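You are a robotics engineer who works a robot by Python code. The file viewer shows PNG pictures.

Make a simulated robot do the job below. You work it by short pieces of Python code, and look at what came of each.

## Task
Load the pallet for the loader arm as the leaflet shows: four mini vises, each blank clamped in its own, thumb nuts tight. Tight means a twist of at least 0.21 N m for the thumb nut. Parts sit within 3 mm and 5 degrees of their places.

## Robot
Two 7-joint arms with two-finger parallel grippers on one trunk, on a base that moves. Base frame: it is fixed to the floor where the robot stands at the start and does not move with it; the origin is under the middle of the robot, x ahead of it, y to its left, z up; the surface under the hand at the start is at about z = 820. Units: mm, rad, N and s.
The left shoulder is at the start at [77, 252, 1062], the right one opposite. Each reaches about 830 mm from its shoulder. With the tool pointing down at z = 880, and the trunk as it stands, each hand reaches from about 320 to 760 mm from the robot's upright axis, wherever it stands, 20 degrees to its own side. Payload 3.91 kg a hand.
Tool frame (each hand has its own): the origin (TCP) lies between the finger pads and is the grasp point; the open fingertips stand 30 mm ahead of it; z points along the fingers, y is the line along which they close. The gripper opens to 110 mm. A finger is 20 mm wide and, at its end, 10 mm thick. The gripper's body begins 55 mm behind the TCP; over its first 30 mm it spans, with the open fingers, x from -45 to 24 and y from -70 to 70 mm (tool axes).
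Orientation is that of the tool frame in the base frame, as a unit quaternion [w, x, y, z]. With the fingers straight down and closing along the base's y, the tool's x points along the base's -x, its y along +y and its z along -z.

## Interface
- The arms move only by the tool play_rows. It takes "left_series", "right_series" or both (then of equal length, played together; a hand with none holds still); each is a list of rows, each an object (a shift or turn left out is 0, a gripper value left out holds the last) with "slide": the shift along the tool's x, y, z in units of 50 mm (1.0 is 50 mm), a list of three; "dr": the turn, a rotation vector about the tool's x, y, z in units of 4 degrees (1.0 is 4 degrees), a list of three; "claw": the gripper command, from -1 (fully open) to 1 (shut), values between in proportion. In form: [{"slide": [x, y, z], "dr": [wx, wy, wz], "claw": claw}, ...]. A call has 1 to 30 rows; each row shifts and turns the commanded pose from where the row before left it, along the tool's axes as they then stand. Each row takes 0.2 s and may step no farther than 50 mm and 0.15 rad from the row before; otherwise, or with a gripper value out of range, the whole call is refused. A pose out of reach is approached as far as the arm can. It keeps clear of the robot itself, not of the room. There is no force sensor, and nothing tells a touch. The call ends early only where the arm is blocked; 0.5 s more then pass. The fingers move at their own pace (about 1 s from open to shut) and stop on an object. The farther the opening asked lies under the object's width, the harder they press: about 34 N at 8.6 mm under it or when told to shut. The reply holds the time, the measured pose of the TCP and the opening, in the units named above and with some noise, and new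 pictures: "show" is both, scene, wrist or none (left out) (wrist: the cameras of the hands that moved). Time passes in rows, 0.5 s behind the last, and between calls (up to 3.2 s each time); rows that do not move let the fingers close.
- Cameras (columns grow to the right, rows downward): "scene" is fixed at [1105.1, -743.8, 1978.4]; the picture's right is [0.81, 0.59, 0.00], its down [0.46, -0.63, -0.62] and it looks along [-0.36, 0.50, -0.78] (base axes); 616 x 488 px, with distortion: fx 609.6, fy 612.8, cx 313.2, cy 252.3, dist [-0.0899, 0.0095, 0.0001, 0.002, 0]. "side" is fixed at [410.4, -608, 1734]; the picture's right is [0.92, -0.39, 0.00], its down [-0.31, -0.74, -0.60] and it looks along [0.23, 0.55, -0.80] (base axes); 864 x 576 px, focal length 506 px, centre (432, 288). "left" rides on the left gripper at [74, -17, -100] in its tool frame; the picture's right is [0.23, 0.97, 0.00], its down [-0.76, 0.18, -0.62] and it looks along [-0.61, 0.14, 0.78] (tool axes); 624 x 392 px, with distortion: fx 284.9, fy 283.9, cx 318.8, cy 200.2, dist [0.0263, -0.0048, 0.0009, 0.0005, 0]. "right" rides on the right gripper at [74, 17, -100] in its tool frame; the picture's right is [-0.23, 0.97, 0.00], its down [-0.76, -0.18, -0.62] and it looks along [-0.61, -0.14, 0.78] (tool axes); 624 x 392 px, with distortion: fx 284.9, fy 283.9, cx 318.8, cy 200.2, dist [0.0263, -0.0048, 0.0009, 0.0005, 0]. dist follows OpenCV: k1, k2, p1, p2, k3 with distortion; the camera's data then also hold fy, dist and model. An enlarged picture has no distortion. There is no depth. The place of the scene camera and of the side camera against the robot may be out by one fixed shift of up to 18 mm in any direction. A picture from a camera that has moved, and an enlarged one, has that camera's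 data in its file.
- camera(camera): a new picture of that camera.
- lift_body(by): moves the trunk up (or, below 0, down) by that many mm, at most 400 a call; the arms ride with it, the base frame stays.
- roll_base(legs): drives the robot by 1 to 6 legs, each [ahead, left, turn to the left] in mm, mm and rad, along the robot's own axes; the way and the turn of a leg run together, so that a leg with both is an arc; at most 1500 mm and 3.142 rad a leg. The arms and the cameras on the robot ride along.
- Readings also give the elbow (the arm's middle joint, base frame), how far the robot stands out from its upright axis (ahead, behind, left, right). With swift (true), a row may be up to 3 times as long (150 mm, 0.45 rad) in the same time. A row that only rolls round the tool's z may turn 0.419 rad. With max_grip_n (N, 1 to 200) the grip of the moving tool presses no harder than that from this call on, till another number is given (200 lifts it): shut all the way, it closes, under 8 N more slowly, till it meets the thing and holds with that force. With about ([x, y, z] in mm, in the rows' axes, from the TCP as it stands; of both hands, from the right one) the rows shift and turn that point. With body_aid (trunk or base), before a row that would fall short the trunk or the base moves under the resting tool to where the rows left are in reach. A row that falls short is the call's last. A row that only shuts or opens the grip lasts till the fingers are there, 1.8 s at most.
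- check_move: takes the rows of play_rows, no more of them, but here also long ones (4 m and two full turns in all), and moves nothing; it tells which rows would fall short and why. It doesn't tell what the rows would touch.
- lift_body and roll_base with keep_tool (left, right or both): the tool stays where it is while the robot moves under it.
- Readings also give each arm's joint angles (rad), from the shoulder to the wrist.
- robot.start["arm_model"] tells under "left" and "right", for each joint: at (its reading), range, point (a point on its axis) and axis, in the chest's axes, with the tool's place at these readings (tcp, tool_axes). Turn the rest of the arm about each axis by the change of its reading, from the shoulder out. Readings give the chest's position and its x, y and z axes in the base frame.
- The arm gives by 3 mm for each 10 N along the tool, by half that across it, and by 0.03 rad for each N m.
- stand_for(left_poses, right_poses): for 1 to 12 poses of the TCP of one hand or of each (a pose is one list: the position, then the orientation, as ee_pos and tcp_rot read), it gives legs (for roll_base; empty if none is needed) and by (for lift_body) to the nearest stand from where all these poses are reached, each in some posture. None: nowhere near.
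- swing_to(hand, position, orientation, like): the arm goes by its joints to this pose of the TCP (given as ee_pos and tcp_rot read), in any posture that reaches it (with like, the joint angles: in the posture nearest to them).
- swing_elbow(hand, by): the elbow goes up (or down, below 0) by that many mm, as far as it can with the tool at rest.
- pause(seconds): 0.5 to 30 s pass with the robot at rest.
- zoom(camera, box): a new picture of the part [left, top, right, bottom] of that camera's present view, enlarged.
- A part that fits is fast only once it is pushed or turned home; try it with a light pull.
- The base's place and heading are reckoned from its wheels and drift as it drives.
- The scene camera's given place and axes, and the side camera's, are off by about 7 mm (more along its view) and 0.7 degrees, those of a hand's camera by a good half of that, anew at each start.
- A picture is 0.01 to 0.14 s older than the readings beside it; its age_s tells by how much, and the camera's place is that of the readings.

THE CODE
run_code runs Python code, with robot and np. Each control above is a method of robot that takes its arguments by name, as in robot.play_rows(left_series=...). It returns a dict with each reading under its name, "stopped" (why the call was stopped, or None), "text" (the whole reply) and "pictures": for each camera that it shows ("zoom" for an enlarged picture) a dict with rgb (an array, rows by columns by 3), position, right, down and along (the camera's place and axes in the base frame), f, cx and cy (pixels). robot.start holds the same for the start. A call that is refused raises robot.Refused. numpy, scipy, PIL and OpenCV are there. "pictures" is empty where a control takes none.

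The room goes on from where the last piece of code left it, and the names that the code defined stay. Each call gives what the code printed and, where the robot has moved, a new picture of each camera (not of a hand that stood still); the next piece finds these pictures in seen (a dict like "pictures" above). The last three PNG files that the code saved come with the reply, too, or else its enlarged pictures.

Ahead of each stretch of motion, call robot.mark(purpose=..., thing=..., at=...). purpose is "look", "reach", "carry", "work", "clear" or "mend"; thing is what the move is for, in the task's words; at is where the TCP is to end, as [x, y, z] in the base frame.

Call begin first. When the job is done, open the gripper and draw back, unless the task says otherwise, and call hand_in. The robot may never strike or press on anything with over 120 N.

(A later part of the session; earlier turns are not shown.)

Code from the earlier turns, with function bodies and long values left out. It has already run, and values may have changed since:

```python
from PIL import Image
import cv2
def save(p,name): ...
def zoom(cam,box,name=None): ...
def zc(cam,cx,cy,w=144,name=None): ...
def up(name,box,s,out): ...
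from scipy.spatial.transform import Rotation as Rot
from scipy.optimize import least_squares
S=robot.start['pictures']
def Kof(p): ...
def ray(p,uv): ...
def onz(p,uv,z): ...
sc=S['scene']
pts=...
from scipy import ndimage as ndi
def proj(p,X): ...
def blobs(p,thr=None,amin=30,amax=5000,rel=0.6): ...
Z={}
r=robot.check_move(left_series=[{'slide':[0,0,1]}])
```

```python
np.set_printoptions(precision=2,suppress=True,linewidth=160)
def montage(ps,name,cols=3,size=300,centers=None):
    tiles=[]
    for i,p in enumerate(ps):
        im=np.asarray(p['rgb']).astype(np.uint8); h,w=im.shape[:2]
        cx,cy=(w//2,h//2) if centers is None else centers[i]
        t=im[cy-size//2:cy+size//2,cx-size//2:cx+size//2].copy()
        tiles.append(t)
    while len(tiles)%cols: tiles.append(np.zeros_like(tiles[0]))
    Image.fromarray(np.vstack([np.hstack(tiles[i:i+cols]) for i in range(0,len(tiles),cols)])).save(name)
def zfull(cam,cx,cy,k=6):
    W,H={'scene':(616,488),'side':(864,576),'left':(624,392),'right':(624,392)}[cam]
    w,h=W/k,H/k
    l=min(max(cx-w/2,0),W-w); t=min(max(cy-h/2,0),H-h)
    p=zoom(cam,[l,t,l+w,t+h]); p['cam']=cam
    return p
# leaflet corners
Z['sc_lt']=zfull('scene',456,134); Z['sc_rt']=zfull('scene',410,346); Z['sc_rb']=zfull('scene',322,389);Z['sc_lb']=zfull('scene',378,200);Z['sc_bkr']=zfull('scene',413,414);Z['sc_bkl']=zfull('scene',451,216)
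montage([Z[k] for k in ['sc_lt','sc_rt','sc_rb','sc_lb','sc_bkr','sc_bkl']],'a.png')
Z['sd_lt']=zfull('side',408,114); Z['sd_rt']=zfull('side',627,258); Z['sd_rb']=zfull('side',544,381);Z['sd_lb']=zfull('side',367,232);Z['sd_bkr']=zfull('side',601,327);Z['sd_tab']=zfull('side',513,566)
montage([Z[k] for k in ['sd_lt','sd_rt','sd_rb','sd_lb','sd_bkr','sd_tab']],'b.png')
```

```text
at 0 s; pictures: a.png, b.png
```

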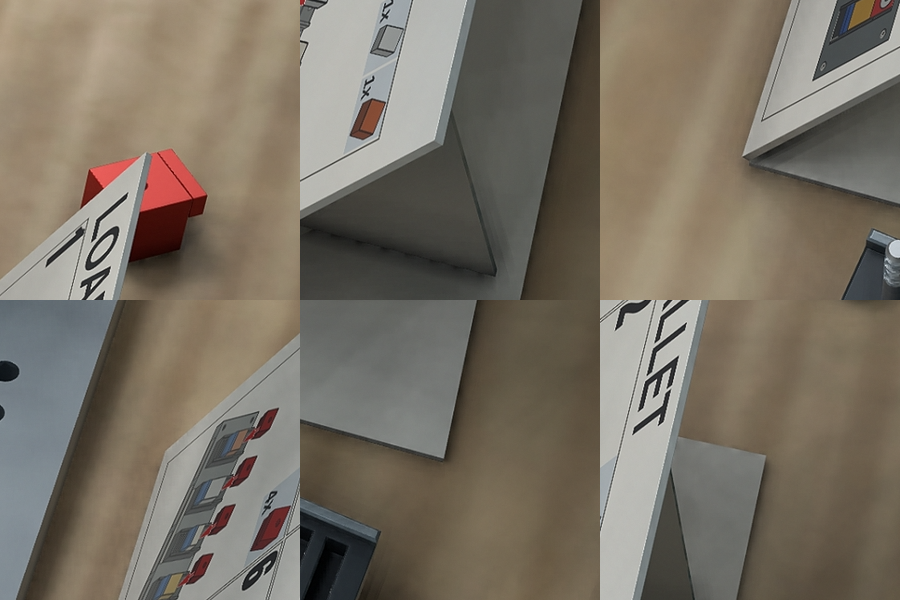

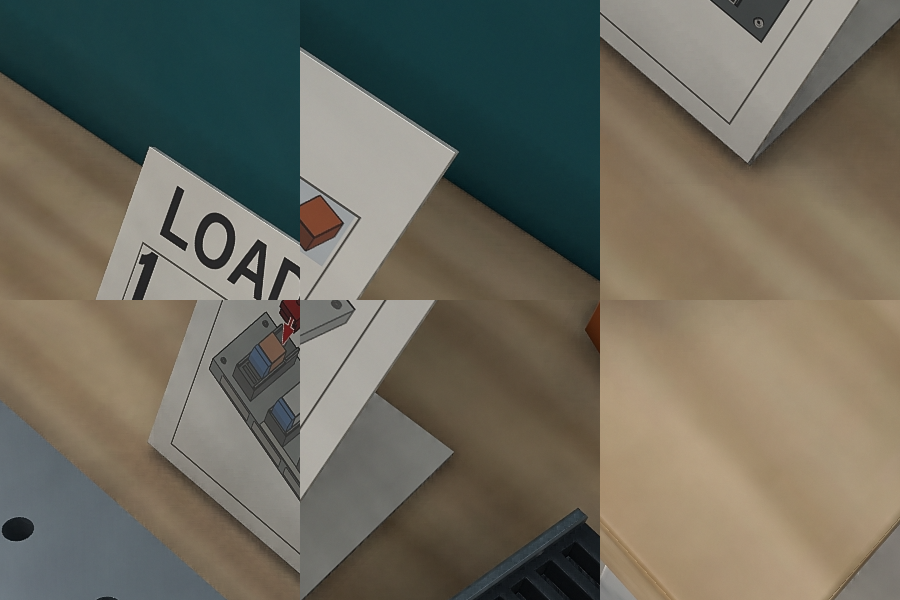

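```python
def Rc(p): return np.array([p['right'],p['down'],p['along']],float)
def orth(R):
    u,s,v=np.linalg.svd(R); return u@v
def corr(p,d):
    "d: 3 shift in camera axes, 3 rotvec in camera axes, optional world shift"
    q=dict(p); R=orth(Rc(p)); q['position']=np.array(p['position'])+d[:3]@R+(d[6:9] if len(d)>6 else 0)
    R2=Rot.from_rotvec(d[3:6]).as_matrix().T@R
    q['right'],q['down'],q['along']=R2; return q
for k in Z:
    Z[k]['cam']={'sc':'scene','sd':'side'}.get(k[:2], 'left' if k[0]=='l' else 'right')
OBS=[]  # (pic key, point name, uv, sigma)
def holes_local(a,b,pitch):
    H={}
    for s in range(4):
        for i,fb in enumerate('FB'):
            for j,lr in enumerate('LR'):
                H[f'h{s}{fb}{lr}']=np.array([(-b/2,b/2)[i],(1.5-s)*pitch+(a/2,-a/2)[j],0])
    return H
def Rz(t): return Rot.from_rotvec([0,0,t]).as_matrix()
H0=holes_local(26,78,82); th0=np.radians(19.3)
c0={'scene':np.array([515.6,157.0,840]),'side':np.array([503,158,840]),'left':np.array([497,179,840]),'right':np.array([492,172,840])}
for k in ['sc1','sc2','sd1','sd2','r1','r2','l1','l2']:
    p=Z[k]
    for q in blobs(p):
        X=onz(p,q[:2],840); L=Rz(-th0)@(X-c0[p['cam']])
        n=min(H0,key=lambda n:np.linalg.norm(H0[n]-L))
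        if np.linalg.norm(H0[n]-L)<8: OBS.append((k,n,q[:2],0.4))
        elif abs(abs(L[0])-60)<15 and abs(abs(L[1])-170)<15: OBS.append((k,'scr'+'FB'[int(L[0]>0)]+'LR'[int(L[1]<0)],q[:2],1.0))
for k,n,uv in [('sc_lt','lt',(146,153)),('sc_rt','rt',(137,141)),('sc_rb','rb',(143,157)),('sc_lb','lb',(164,152)),('sc_bkr','bkr',(144,158))]: OBS.append((k,n,np.array(uv)-150+np.array([308,244]),1.5))
for k,n,uv in [('sd_lt','lt',(149,148)),('sd_rt','rt',(156,153)),('sd_rb','rb',(148,162)),('sd_lb','lb',(148,141)),('sd_bkr','bkr',(153,152))]: OBS.append((k,n,np.array(uv)-150+np.array([432,288]),1.5))
def tri(items):
    A=np.zeros((3,3));b=np.zeros(3)
    for p,uv in items:
        d=ray(p,uv)[0]; M=np.eye(3)-np.outer(d,d); A+=M; b+=M@np.array(p['position'])
    return np.linalg.solve(A,b)
free=sorted({o[1] for o in OBS if o[1][0]!='h'}); free=[n for n in free if len({Z[o[0]]['cam'] for o in OBS if o[1]==n})>1]
X0={n:tri([(Z[o[0]],o[2]) for o in OBS if o[1]==n]) for n in free}
def unpack(x):
    D={'scene':np.r_[x[0:6],x[24:27]],'side':np.r_[x[6:12],x[24:27]],'left':x[12:18],'right':x[18:24]}
    pal=x[27:34]; P={n:x[34+3*i:37+3*i] for i,n in enumerate(free)}
    for n,v in holes_local(*pal[4:7]).items(): P[n]=Rz(pal[3])@v+pal[:3]
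    return D,pal,P
def res(x):
    D,pal,P=unpack(x); r=[]
    for k,n,uv,s in OBS:
        if n in P: r+=list((proj(corr(Z[k],D[Z[k]['cam']]),P[n])-uv)/s)
    for c in ['scene','side']: r+=list(D[c][:3]/[4,4,8])+list(D[c][3:6]/0.007)
    for c in ['left','right']: r+=list(D[c][:3]/2.5)+list(D[c][3:6]/0.004)
    r+=list(x[24:27]/9)
    return np.array(r)
x0=np.r_[np.zeros(27),495,175,840,th0,26,78,82,np.concatenate([X0[n] for n in free])]
sol=least_squares(res,x0,x_scale='jac'); D,pal,P=unpack(sol.x)
print(sol.cost,len(sol.fun)); print(pal,np.degrees(pal[3]))
for c in D: print(c,D[c][:3],np.degrees(D[c][3:6]),D[c][6:])
for n in free: print(n,P[n],Rz(-pal[3])@(P[n]-pal[:3]))
print(np.round(sol.fun[:-27],1))
```

```text
12.470075535913711 177
[494.93 177.08 839.63   0.35  26.27  78.75  82.86] 19.902715893458808
scene [ 1.31  0.71 -2.43] [ 0.42 -0.29 -0.45] [-1.97  6.46  5.91]
side [-2.33 -0.98 -2.72] [ 0.07 -0.29  0.1 ] [-1.97  6.46  5.91]
left [-0.39 -3.01  2.13] [ 0.1  -0.11 -0.05] []
right [ 0.35  2.71 -1.79] [0.1  0.07 0.33] []
bkr [ 963.47 -206.48  817.87] [ 309.98 -520.15  -21.75]
lb [588.5  257.68 822.04] [115.42  43.94 -17.58]
lt [ 730.58  310.42 1082.49] [266.97  45.16 242.86]
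rb [ 781.1  -272.84  821.05] [ 115.91 -520.47  -18.58]
rt [ 923.72 -221.39 1082.85] [ 267.53 -520.65  243.23]
scrBL [492.68 361.16 840.13] [ 60.55 173.85   0.5 ]
scrBR [611.11  34.23 840.24] [  60.61 -173.86    0.61]
scrFR [497.19  -6.99 840.32] [ -60.54 -173.85    0.69]
[ 0.  -0.   0.1  0.  -0.2  0.2 -0.2 -0.1 -0.2 -0.1 -0.  -0.1 -0.2 -0.   0.2 -0.3  0.1 -0.2  0.  -0.3  0.  -0.1 -0.1 -0.4  0.1 -0.4 -0.   0.6 -0.3  0.5  0.1
  0.2  0.1  0.   0.1  0.1 -0.  -0.1  0.1  0.2  0.2  0.   0.1  0.1 -0.   0.2 -0.   0.2  0.   0.1  0.1 -0.   0.1 -0.1  0.  -0.1 -0.2  0.1  0.1 -0.1 -0.1  0.4
 -0.   0.1 -0.1  0.   0.   0.1 -0.1 -0.1 -0.4  0.2 -0.1 -0.1  0.   0.   0.1 -0.1  0.1  0.   0.1 -0.1 -0.1  0.1  0.1 -0.1 -0.1 -0.4 -0.2 -0.4 -0.3 -0.4 -0.1
  0.  -0.3 -0.7  0.3  0.3  0.3  0.4  0.3 -0.   0.2  0.6  0.2  0.5 -0.1  0.3 -0.2  0.3  0.3  0.3  0.4  0.4  0.   0.4 -0.2  0.4 -0.   0.   0.   1.2 -0.1  0.4
 -0.2 -1.2 -0.2 -1.8 -0.1  0.3 -0.   0.  -0.1  0.2  0.1 -0.1  0.2 -0.5 -0.1  0.1 -0.  -0.  -0.1 -0.2  0.   0.1  0.2  0.5 -0.1 -0.1]
at 0 s; pictures: none, as the robot has not moved
```

```python
def res2(x):
    return np.r_[res(x),(x[31:34]-[26,78,82])/np.array([0.1,0.1,0.1])]
sol=least_squares(res2,sol.x,x_scale='jac'); D,pal,P=unpack(sol.x)
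print(sol.cost); print(pal,np.degrees(pal[3]))
for c in D: print(c,D[c][:3],np.degrees(D[c][3:6]),D[c][6:])
def toP(X): return (np.asarray(X)-np.r_[pal[:2],0])@Rz(pal[3])
def toW(U): return np.asarray(U,float)@Rz(pal[3]).T+np.r_[pal[:2],0]
for n in free: print(n,P[n],toP(P[n]))
scc=corr(S['scene'],D['scene']); sdc=corr(S['side'],D['side'])
OBJ={}
for k,v in pts.items():
    OBJ[k]=onz(scc,v[:2],v[2]+3); print(k,OBJ[k],toP(OBJ[k]))
print('robot',toP([0,0,0]))
def Rdown(yaw):
    "tool down; yaw=0: tool x along -x, y along +y"
    return Rz(yaw)@np.diag([-1.,1,-1])
def quat(R):
    q=Rot.from_matrix(R).as_quat(); return [float(q[3]),float(q[0]),float(q[1]),float(q[2])]
def pose(X,R): return [float(a) for a in X]+quat(R)
for n in ['vise4','red4','nut4','copper','vise3','nut3']:
    for h in ['left','right']:
        X=OBJ[n].copy(); X[2]=858
        r=robot.stand_for(**{h+'_poses':[pose(X,Rdown(pal[3]))]}); print(n,h,r['text'])
```

```text
13.693100220391825
[493.88 175.2  843.97   0.35  26.    78.01  82.02] 19.915876819934763
scene [ 0.23 -0.6   2.96] [ 0.39 -0.33 -0.45] [-4.85 11.48  3.47]
side [-1.09 -1.36 -0.4 ] [ 0.06 -0.24  0.07] [-4.85 11.48  3.47]
left [-2.03 -3.47  1.82] [ 0.14 -0.14 -0.08] []
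right [ 1.74  2.91 -1.92] [0.07 0.07 0.34] []
bkr [ 958.14 -204.53  822.61] [ 307.14 -515.16  822.61]
lb [586.57 254.99 826.59] [114.33  43.45 826.59]
lt [ 727.21  307.76 1084.3 ] [ 264.53   45.15 1084.3 ]
rb [ 777.45 -270.25  825.6 ] [ 114.87 -515.41  825.6 ]
rt [ 918.75 -218.99 1084.85] [ 265.19 -515.33 1084.85]
scrBL [491.65 357.38 844.48] [ 59.96 172.05 844.48]
scrBR [608.96  33.82 844.58] [  60.03 -172.12  844.58]
scrFR [496.11  -7.03 844.65] [ -59.98 -172.09  844.65]
vise1 [ 593.69 -136.43  848.  ] [ -12.31 -326.99  848.  ]
vise2 [ 636.24 -380.08  848.  ] [ -55.31 -570.56  848.  ]
vise3 [ 900.68 -286.69  848.  ] [ 225.14 -572.83  848.  ]
vise4 [863.   415.29 848.  ] [428.83 100.   848.  ]
alu [ 648.88 -252.83  841.  ] [  -0.08 -455.22  841.  ]
copper [1047.96 -201.78  843.  ] [ 392.53 -543.18  843.  ]
brass [598.48 434.35 841.  ] [186.63 208.03 841.  ]
white [400.8  492.37 841.  ] [ 20.52 329.91 841.  ]
red1 [290.03 387.9  848.  ] [-119.2   269.42  848.  ]
red2 [418.38 412.91 848.  ] [  9.99 249.22 848.  ]
red3 [641.71 565.29 848.  ] [271.87 316.41 848.  ]
red4 [928.92 210.03 848.  ] [ 420.89 -115.44  848.  ]
nut1 [ 552.67 -259.82  833.  ] [ -92.91 -429.03  833.  ]
nut2 [290.24 467.97 833.  ] [-91.73 344.64 833.  ]
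nut3 [741.64 450.88 833.  ] [326.85 174.81 833.  ]
nut4 [930.8  126.01 833.  ] [ 394.03 -195.07  833.  ]
jawA [511.26 464.68 853.  ] [114.95 266.25 853.  ]
jawD [448.29 613.51 853.  ] [106.44 427.64 853.  ]
palFL [363.07 321.31 843.  ] [-73.22 181.93 843.  ]
palBL [503.19 375.09 843.  ] [ 76.84 184.76 843.  ]
palBR [629.36  29.43 843.  ] [  77.73 -183.2   843.  ]
palFR [484.96 -24.67 843.  ] [ -76.47 -184.88  843.  ]
tabFR [ 577.11 -532.42  823.  ] [-162.79 -693.65  823.  ]
tabFL [157.7  770.86 823.  ] [-113.17  674.56  823.  ]
tabBL [731.56 990.11 823.  ] [501.05 685.21 823.  ]
leafR [ 776.82 -265.18  823.  ] [ 116.01 -510.42  823.  ]
leafbackR [ 957.17 -200.57  823.  ] [ 307.58 -511.11  823.  ]
leafbackL [760.05 319.35 823.  ] [299.35  44.87 823.  ]
robot [-524.02    3.52    0.  ]
vise4 left legs: [[225.0, 0.0, 0.0], [0.0, 0.0, -0.262]]
by: 0.0
vise4 right legs: [[150.0, 75.0, 0.0], [0.0, 0.0, 1.571]]
by: 0.0
red4 left legs: [[225.0, -75.0, 0.0], [0.0, 0.0, -0.524]]
by: 0.0
red4 right legs: [[150.0, 150.0, 0.0], [0.0, 0.0, 1.047]]
by: 0.0
nut4 left legs: [[225.0, -75.0, 0.0], [0.0, 0.0, -0.524]]
by: 0.0
nut4 right legs: [[225.0, 150.0, 0.0], [0.0, 0.0, 0.524]]
by: 0.0
copper left legs: [[300.0, -300.0, 0.0], [0.0, 0.0, -0.524]]
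by: 0.0
copper right legs: [[375.0, -150.0, 0.0], [0.0, 0.0, 0.524]]
by: 100.0
vise3 left legs: [[300.0, -300.0, 0.0], [0.0, 0.0, -0.262]]
by: 0.0
vise3 right legs: [[300.0, 0.0, 0.0], [0.0, 0.0, 0.262]]
by: 0.0
nut3 left legs: [[225.0, 0.0, 0.0]]
by: 0.0
nut3 right legs: [[150.0, 300.0, 0.0], [0.0, 0.0, 0.524]]
by: 0.0
at 0 s; pictures: scene, side
```

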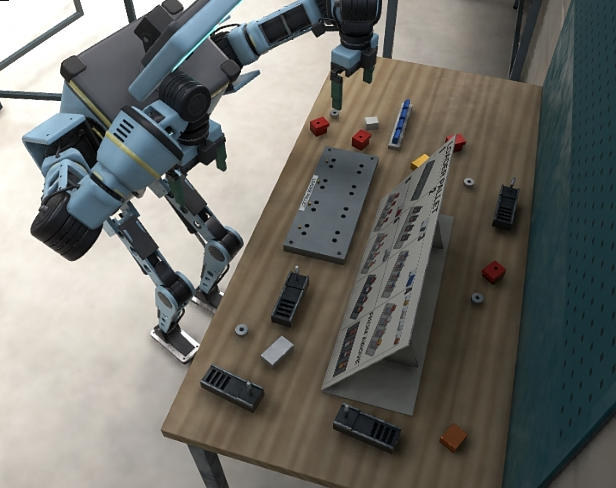

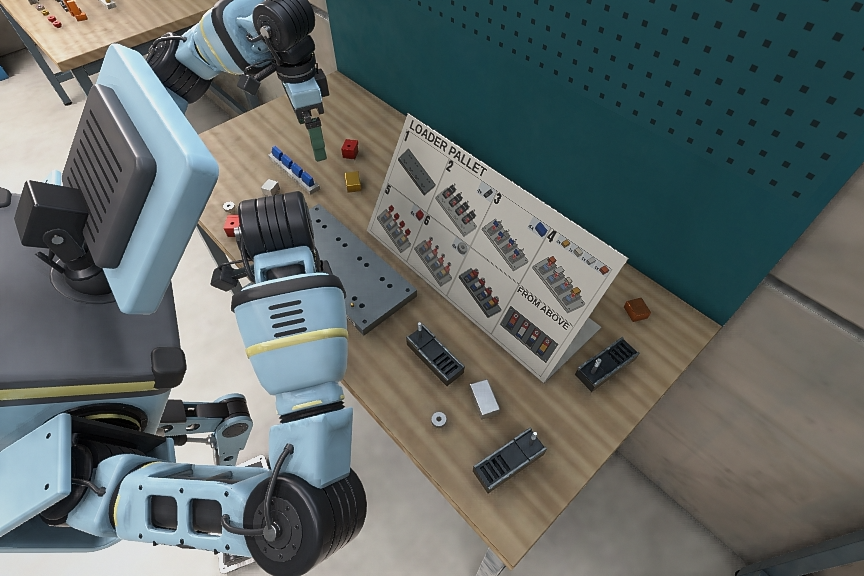

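```python
zoom('scene',[20,0,330,380],'a.png')
zoom('side',[0,250,400,576],'b.png')
zoom('side',[150,0,370,170],'c.png')
```

```text
at 0 s; pictures: a.png, b.png, c.png
```

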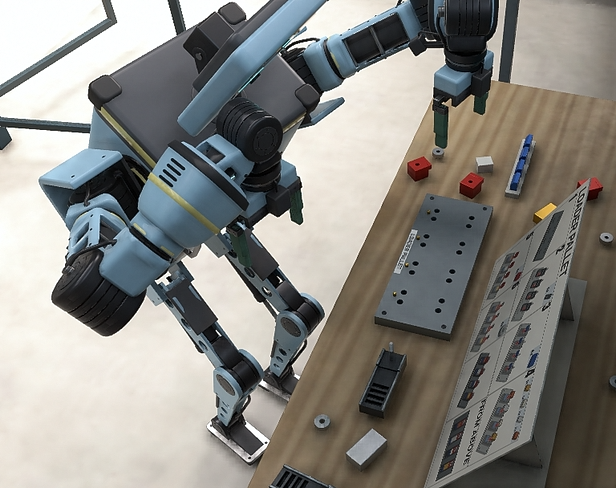

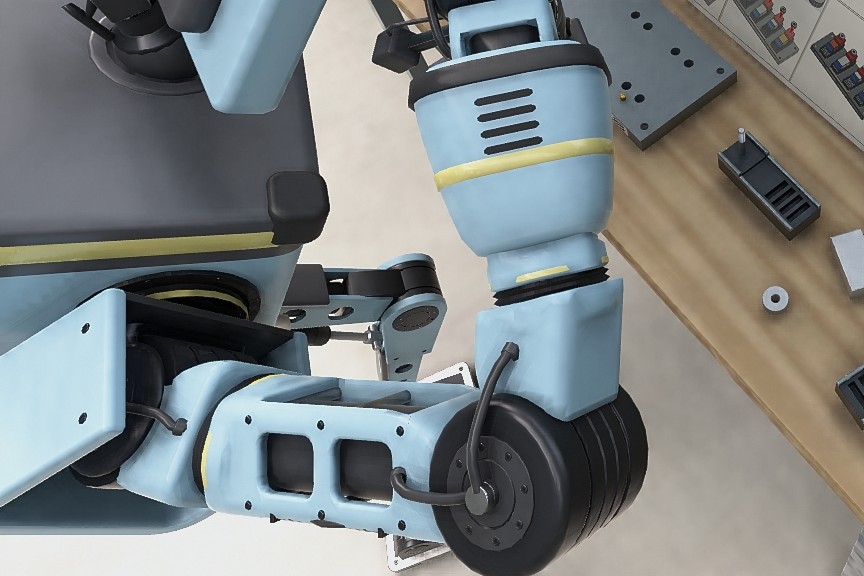

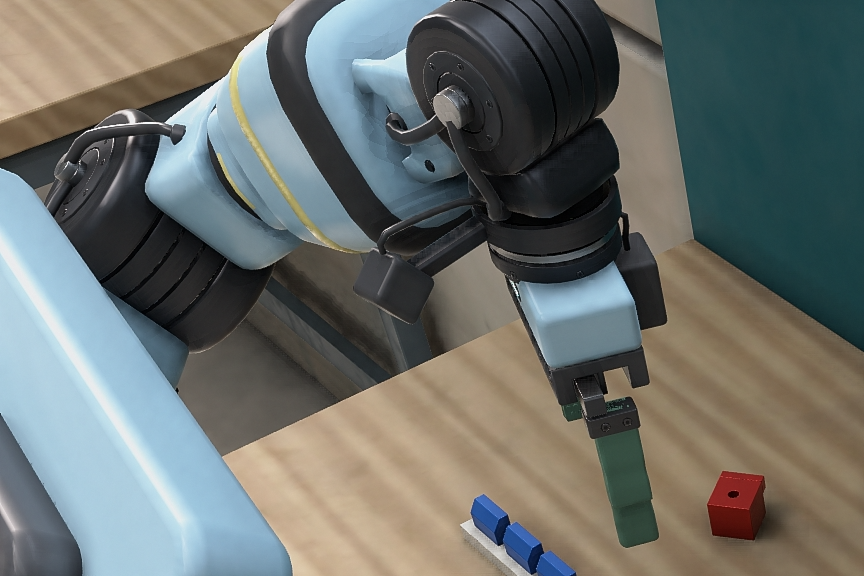

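```python
def cc(p): return corr(p,D[p['cam']])
def zat(cam,X,k=6):
    base={'scene':scc,'side':sdc}[cam]; uv=proj(base,X); return zfull(cam,uv[0],uv[1],k)
for n in ['vise1','vise2','vise3','vise4']:
    Z['sc_'+n]=zat('scene',OBJ[n])
    if n!='vise4': Z['sd_'+n]=zat('side',OBJ[n])
def crop(p,name,c=None,w=400,h=300,s=2.5,grid=True,draw=None):
    im=np.asarray(p['rgb']).astype(np.uint8); H,W=im.shape[:2]
    if c is None: c=(W/2,H/2)
    x0=int(min(max(c[0]-w/2,0),max(W-w,0))); y0=int(min(max(c[1]-h/2,0),max(H-h,0)))
    t=im[y0:y0+h,x0:x0+w]; t=cv2.resize(t,None,fx=s,fy=s,interpolation=cv2.INTER_CUBIC)
    t=np.ascontiguousarray(t)
    def m(uv): return (int(round(((uv[0]-x0+0.5)*s-0.5)*16)),int(round(((uv[1]-y0+0.5)*s-0.5)*16)))
    if draw:
        for a,b,col in draw: cv2.line(t,m(a),m(b),col,1,cv2.LINE_AA,4)
    if grid:
        for x in range((x0//50+1)*50,x0+w,50):
            X=int((x-x0+0.5)*s); cv2.line(t,(X,0),(X,8),(255,255,0),1); cv2.putText(t,str(x),(X-12,20),0,0.4,(255,255,0),1)
        for y in range((y0//50+1)*50,y0+h,50):
            Y=int((y-y0+0.5)*s); cv2.line(t,(0,Y),(8,Y),(255,255,0),1); cv2.putText(t,str(y),(10,Y+4),0,0.4,(255,255,0),1)
    if name: Image.fromarray(t).save(name)
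    return t,(x0,y0,s)
def gam(p,g=0.6):
    q=dict(p); q['rgb']=(255*(np.asarray(p['rgb'])/255.)**g).astype(np.uint8); return q
print(crop(gam(Z['sc_vise2']),'a.png',w=440,h=320,s=2.5)[1])
print(crop(gam(Z['sd_vise2']),'b.png',w=480,h=440,s=2.2)[1])
print(crop(gam(Z['sc_vise4']),'c.png',w=300,h=380,s=2.5)[1])
```

```text
(88, 84, 2.5)
(192, 68, 2.2)
(158, 54, 2.5)
at 0 s; pictures: a.png, b.png, c.png
```

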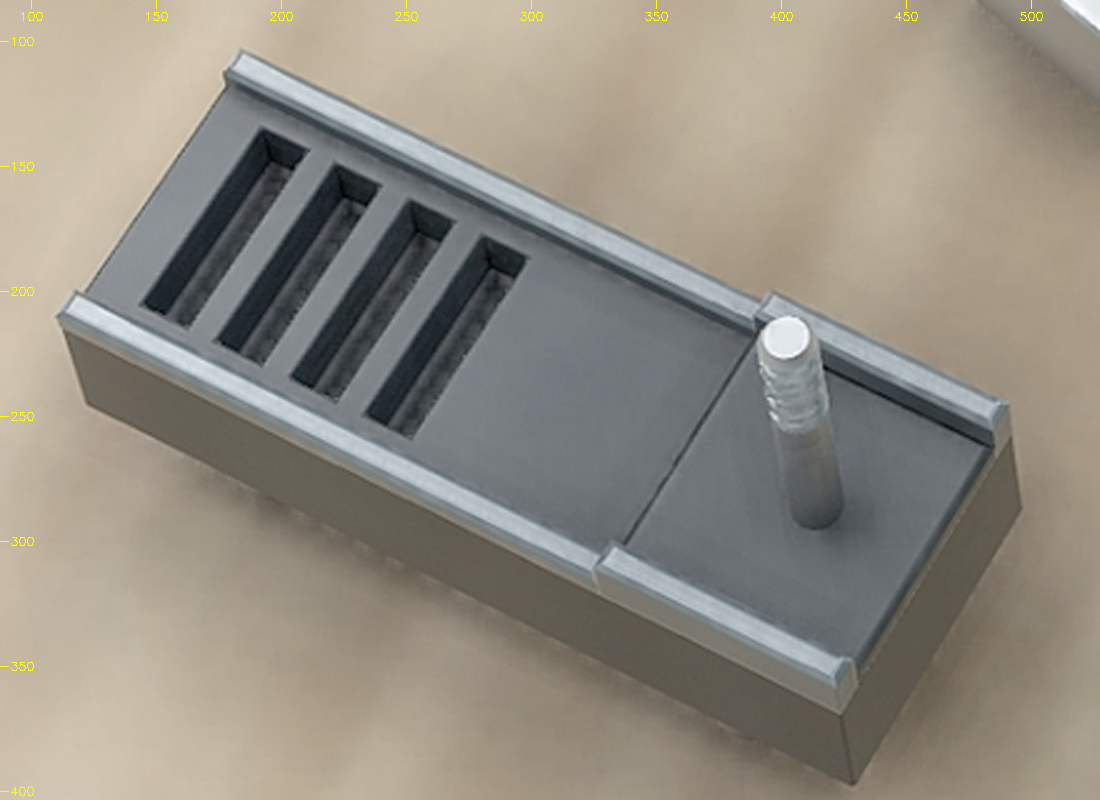

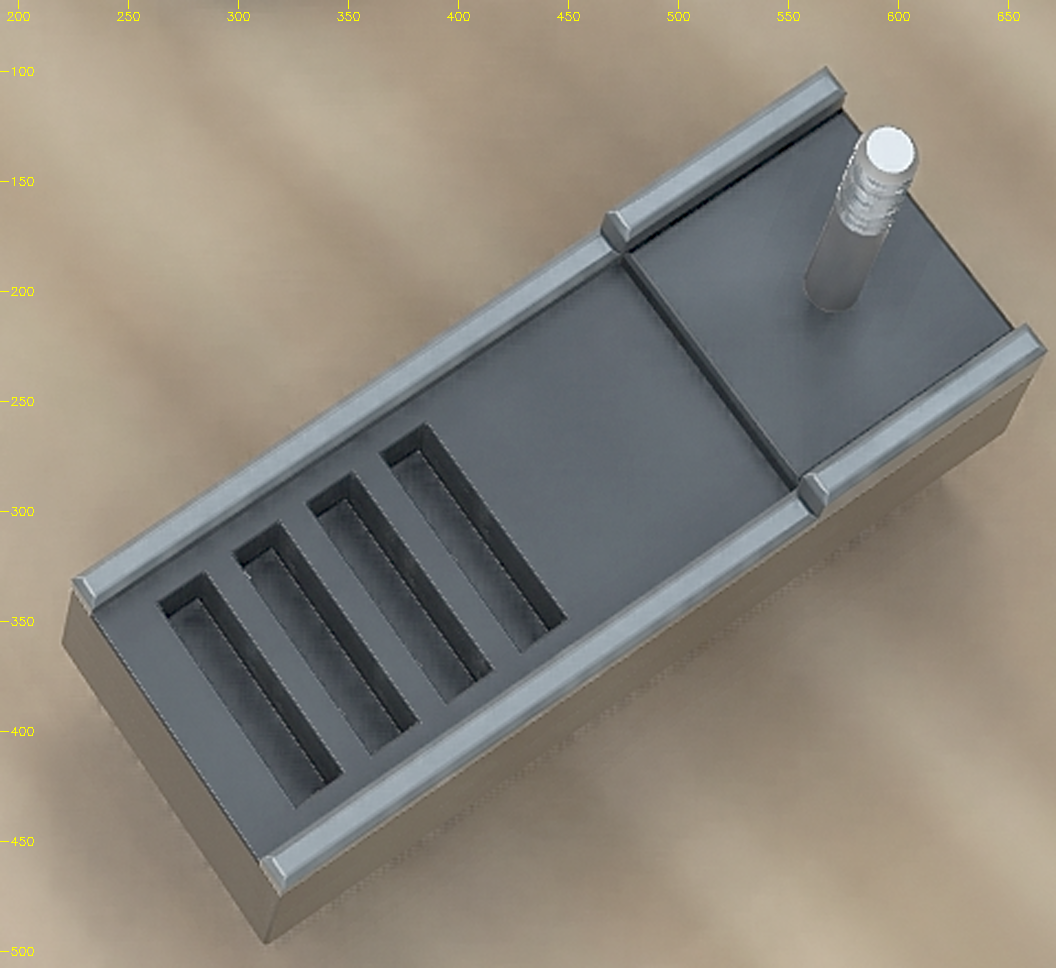

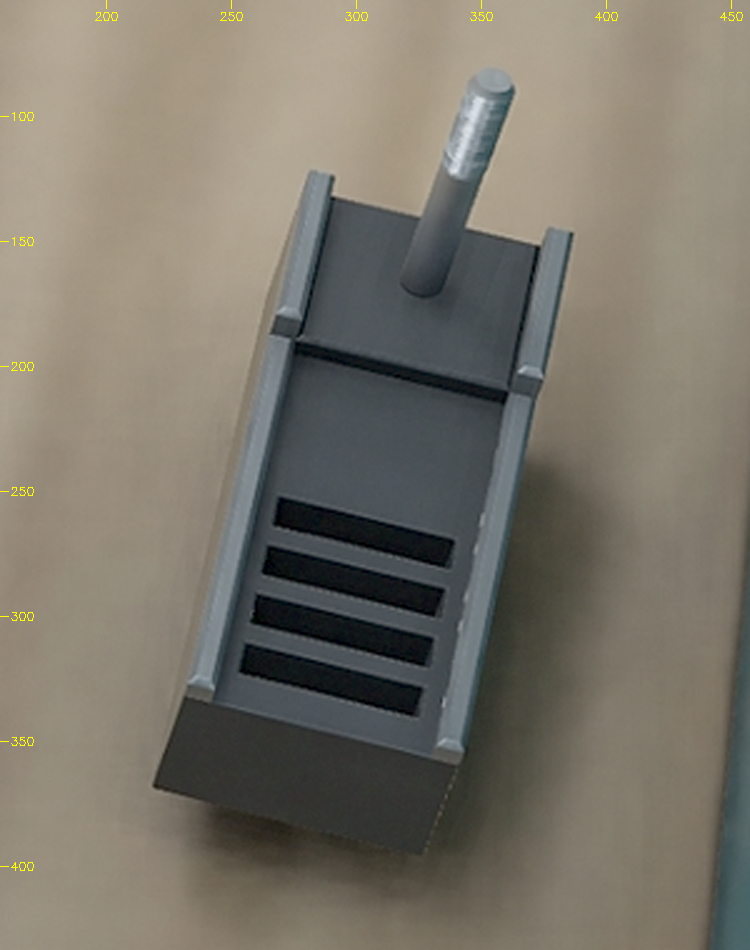

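```python
def un(X,c): return np.array([c[0]+(X[0]+0.5)/c[2]-0.5,c[1]+(X[1]+0.5)/c[2]-0.5])
ca=(88,84,2.5); cb=(192,68,2.2)
A={'s1ff':(262,128),'s1fb':(310,150),'s1nf':(141,304),'s1nb':(189,327),'s4ff':(481,235),'s4fb':(528,257),'s4nf':(364,414),'s4nb':(413,439),'top':(786,338),'base':(818,510),'bnf':(86,403),'bnb':(853,785),'stepn':(627,540),'stepf':(757,346),'rnf':(60,318),'rfb':(1004,404),'rff':(240,52),'rnb':(838,680)}
B={'s1ff':(158,603),'s1fb':(207,571),'s1nf':(294,809),'s1nb':(344,774),'s4ff':(379,454),'s4fb':(427,422),'s4nf':(521,653),'s4nb':(568,620),'top':(890,149),'base':(832,288),'bnf':(267,944),'bnb':(1005,433),'stepn':(800,484),'stepf':(630,250),'rnf':(284,888),'rfb':(826,70),'rff':(75,580),'rnb':(1044,348)}
pa,pb=cc(Z['sc_vise2']),cc(Z['sd_vise2'])
T={n:tri([(pa,un(A[n],ca)),(pb,un(B[n],cb))]) for n in A}
ax=T['bnb']-T['bnf']; yaw=np.arctan2(ax[1],ax[0]); o=(T['s1ff']+T['s1nf']+T['s4ff']+T['s4nf'])/4; o[2]=0
print(np.degrees(yaw))
for n in T: print(n,(T[n]-o)@Rz(yaw),proj(pa,T[n])-un(A[n],ca))
```

```text
9.538894317329033
s1ff [-17.81  15.06 860.23] [-0.05  0.06]
s1fb [-10.03  15.07 860.3 ] [-0.29  0.33]
s1nf [-18.15 -15.03 859.73] [-0.37  0.39]
s1nb [-10.28 -15.04 860.03] [-0.34  0.36]
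s4ff [ 17.93  15.1  860.07] [ 0.09 -0.1 ]
s4fb [ 25.65  14.99 860.58] [ 0.05 -0.06]
s4nf [ 18.03 -15.13 860.08] [-0.35  0.38]
s4nb [ 25.81 -15.04 859.71] [-0.25  0.28]
top [ 80.86   0.06 913.14] [ 0.1  -0.12]
base [ 81.07  -0.12 862.96] [-0.05  0.05]
bnf [-25.74 -22.87 837.06] [-0.16  0.17]
bnb [ 97.46 -22.87 836.81] [-0.52  0.59]
stepn [ 60.88 -17.34 864.78] [-2.38  2.66]
stepf [ 61.43  17.64 862.89] [ 1.41 -1.66]
rnf [-25.66 -22.74 862.59] [-0.15  0.15]
rfb [ 97.29  22.46 868.6 ] [-0.05  0.06]
rff [-25.84  22.57 863.01] [ 0.08 -0.09]
rnb [ 97.56 -22.15 868.55] [-0.58  0.67]
at 0 s; pictures: none, as the robot has not moved
```

```python
p=zfull('side',530,332); Z['leaf_top']=p
crop(gam(p,0.8),'b.png',w=420,h=400,s=2)
b=None
# screws in the top view, from the earlier 7.85x picture
p0=zc('side',530,330,110)
src=np.float32([[282.5,126],[629,406],[553,522.5],[216.5,241.5]])  # BL, BR, FR, FL
s=3.0
dst=np.float32([[(-v+200)*s,(-u+90)*s] for u,v in [(60,172),(60,-172),(-60,-172),(-60,172)]])
Hm=cv2.getPerspectiveTransform(src,dst)
im=cv2.warpPerspective(gam(p0,0.7)['rgb'],Hm,(1200,540),flags=cv2.INTER_CUBIC)
for u in [-61.6,-50,-38,-26,-14,25.4,45.1,61.6]:
    y=int((90-u)*s)
    for x in range(0,1200,246): cv2.line(im,(x+70,y),(x+150,y),(255,255,0),1)
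    cv2.putText(im,str(u),(5,y+4),0,0.45,(255,0,0),1)
Image.fromarray(im).save('a.png')
```

```text
at 0 s; pictures: b.png, a.png
```

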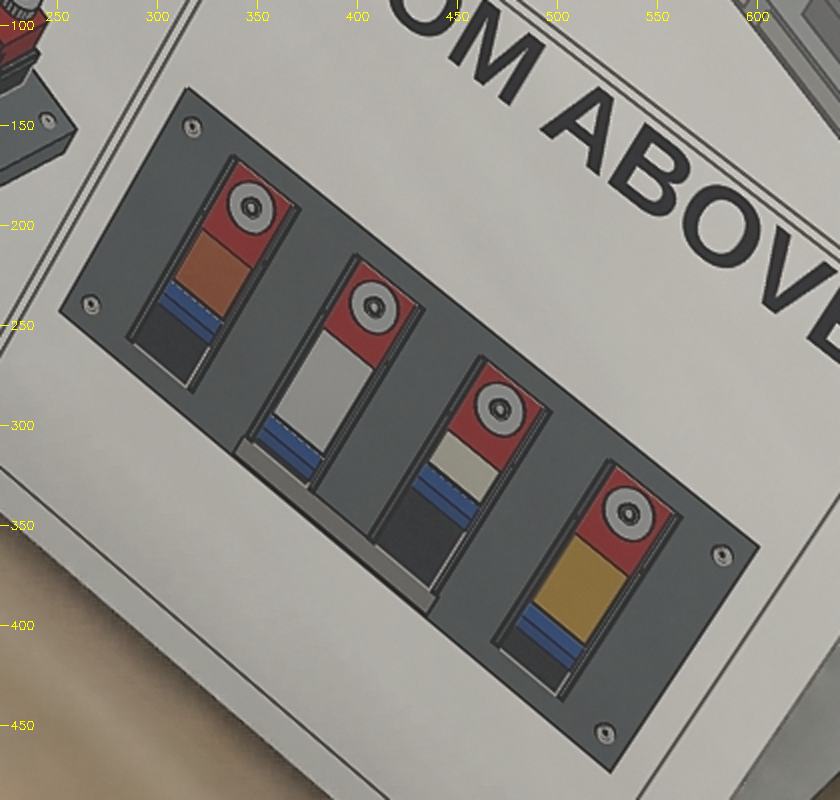

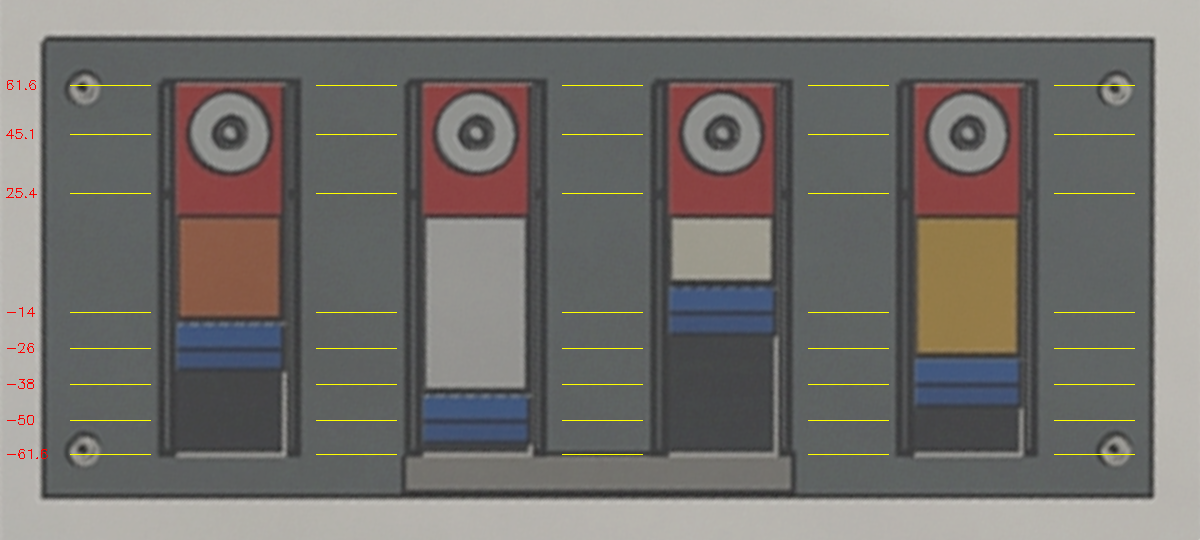

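```python
for n in ['alu','copper','brass','white','red1','red2','red3','red4','nut1','nut2','nut3','nut4','jawA','jawD']:
    Z['sc_'+n]=zat('scene',OBJ[n]); Z['sd_'+n]=zat('side',OBJ[n])
def grid(keys,name,cols=3,w=170,h=170,s=2,g=0.75,draws=None,cs=None):
    ts=[]
    for i,k in enumerate(keys):
        p=Z[k] if isinstance(k,str) else k
        t,c=crop(gam(p,g),None,c=None if cs is None else cs[i],w=w,h=h,s=s,grid=False,draw=None if draws is None else draws[i])
        if isinstance(k,str): cv2.putText(t,k,(3,12),0,0.45,(255,255,0),1)
        ts.append(t)
    while len(ts)%cols: ts.append(np.zeros_like(ts[0]))
    Image.fromarray(np.vstack([np.hstack(ts[i:i+cols]) for i in range(0,len(ts),cols)])).save(name)
grid(['sc_red1','sc_red2','sc_red4','sd_red1','sd_red3','sc_red3'],'a.png')
grid(['sc_white','sc_copper','sc_nut1','sd_white','sd_copper','sd_nut1'],'b.png')
grid(['sc_jawA','sd_jawA','sd_jawD','sc_jawD'],'c.png',cols=2,w=200,h=200,s=2.5)
```

```text
at 0 s; pictures: a.png, b.png, c.png
```

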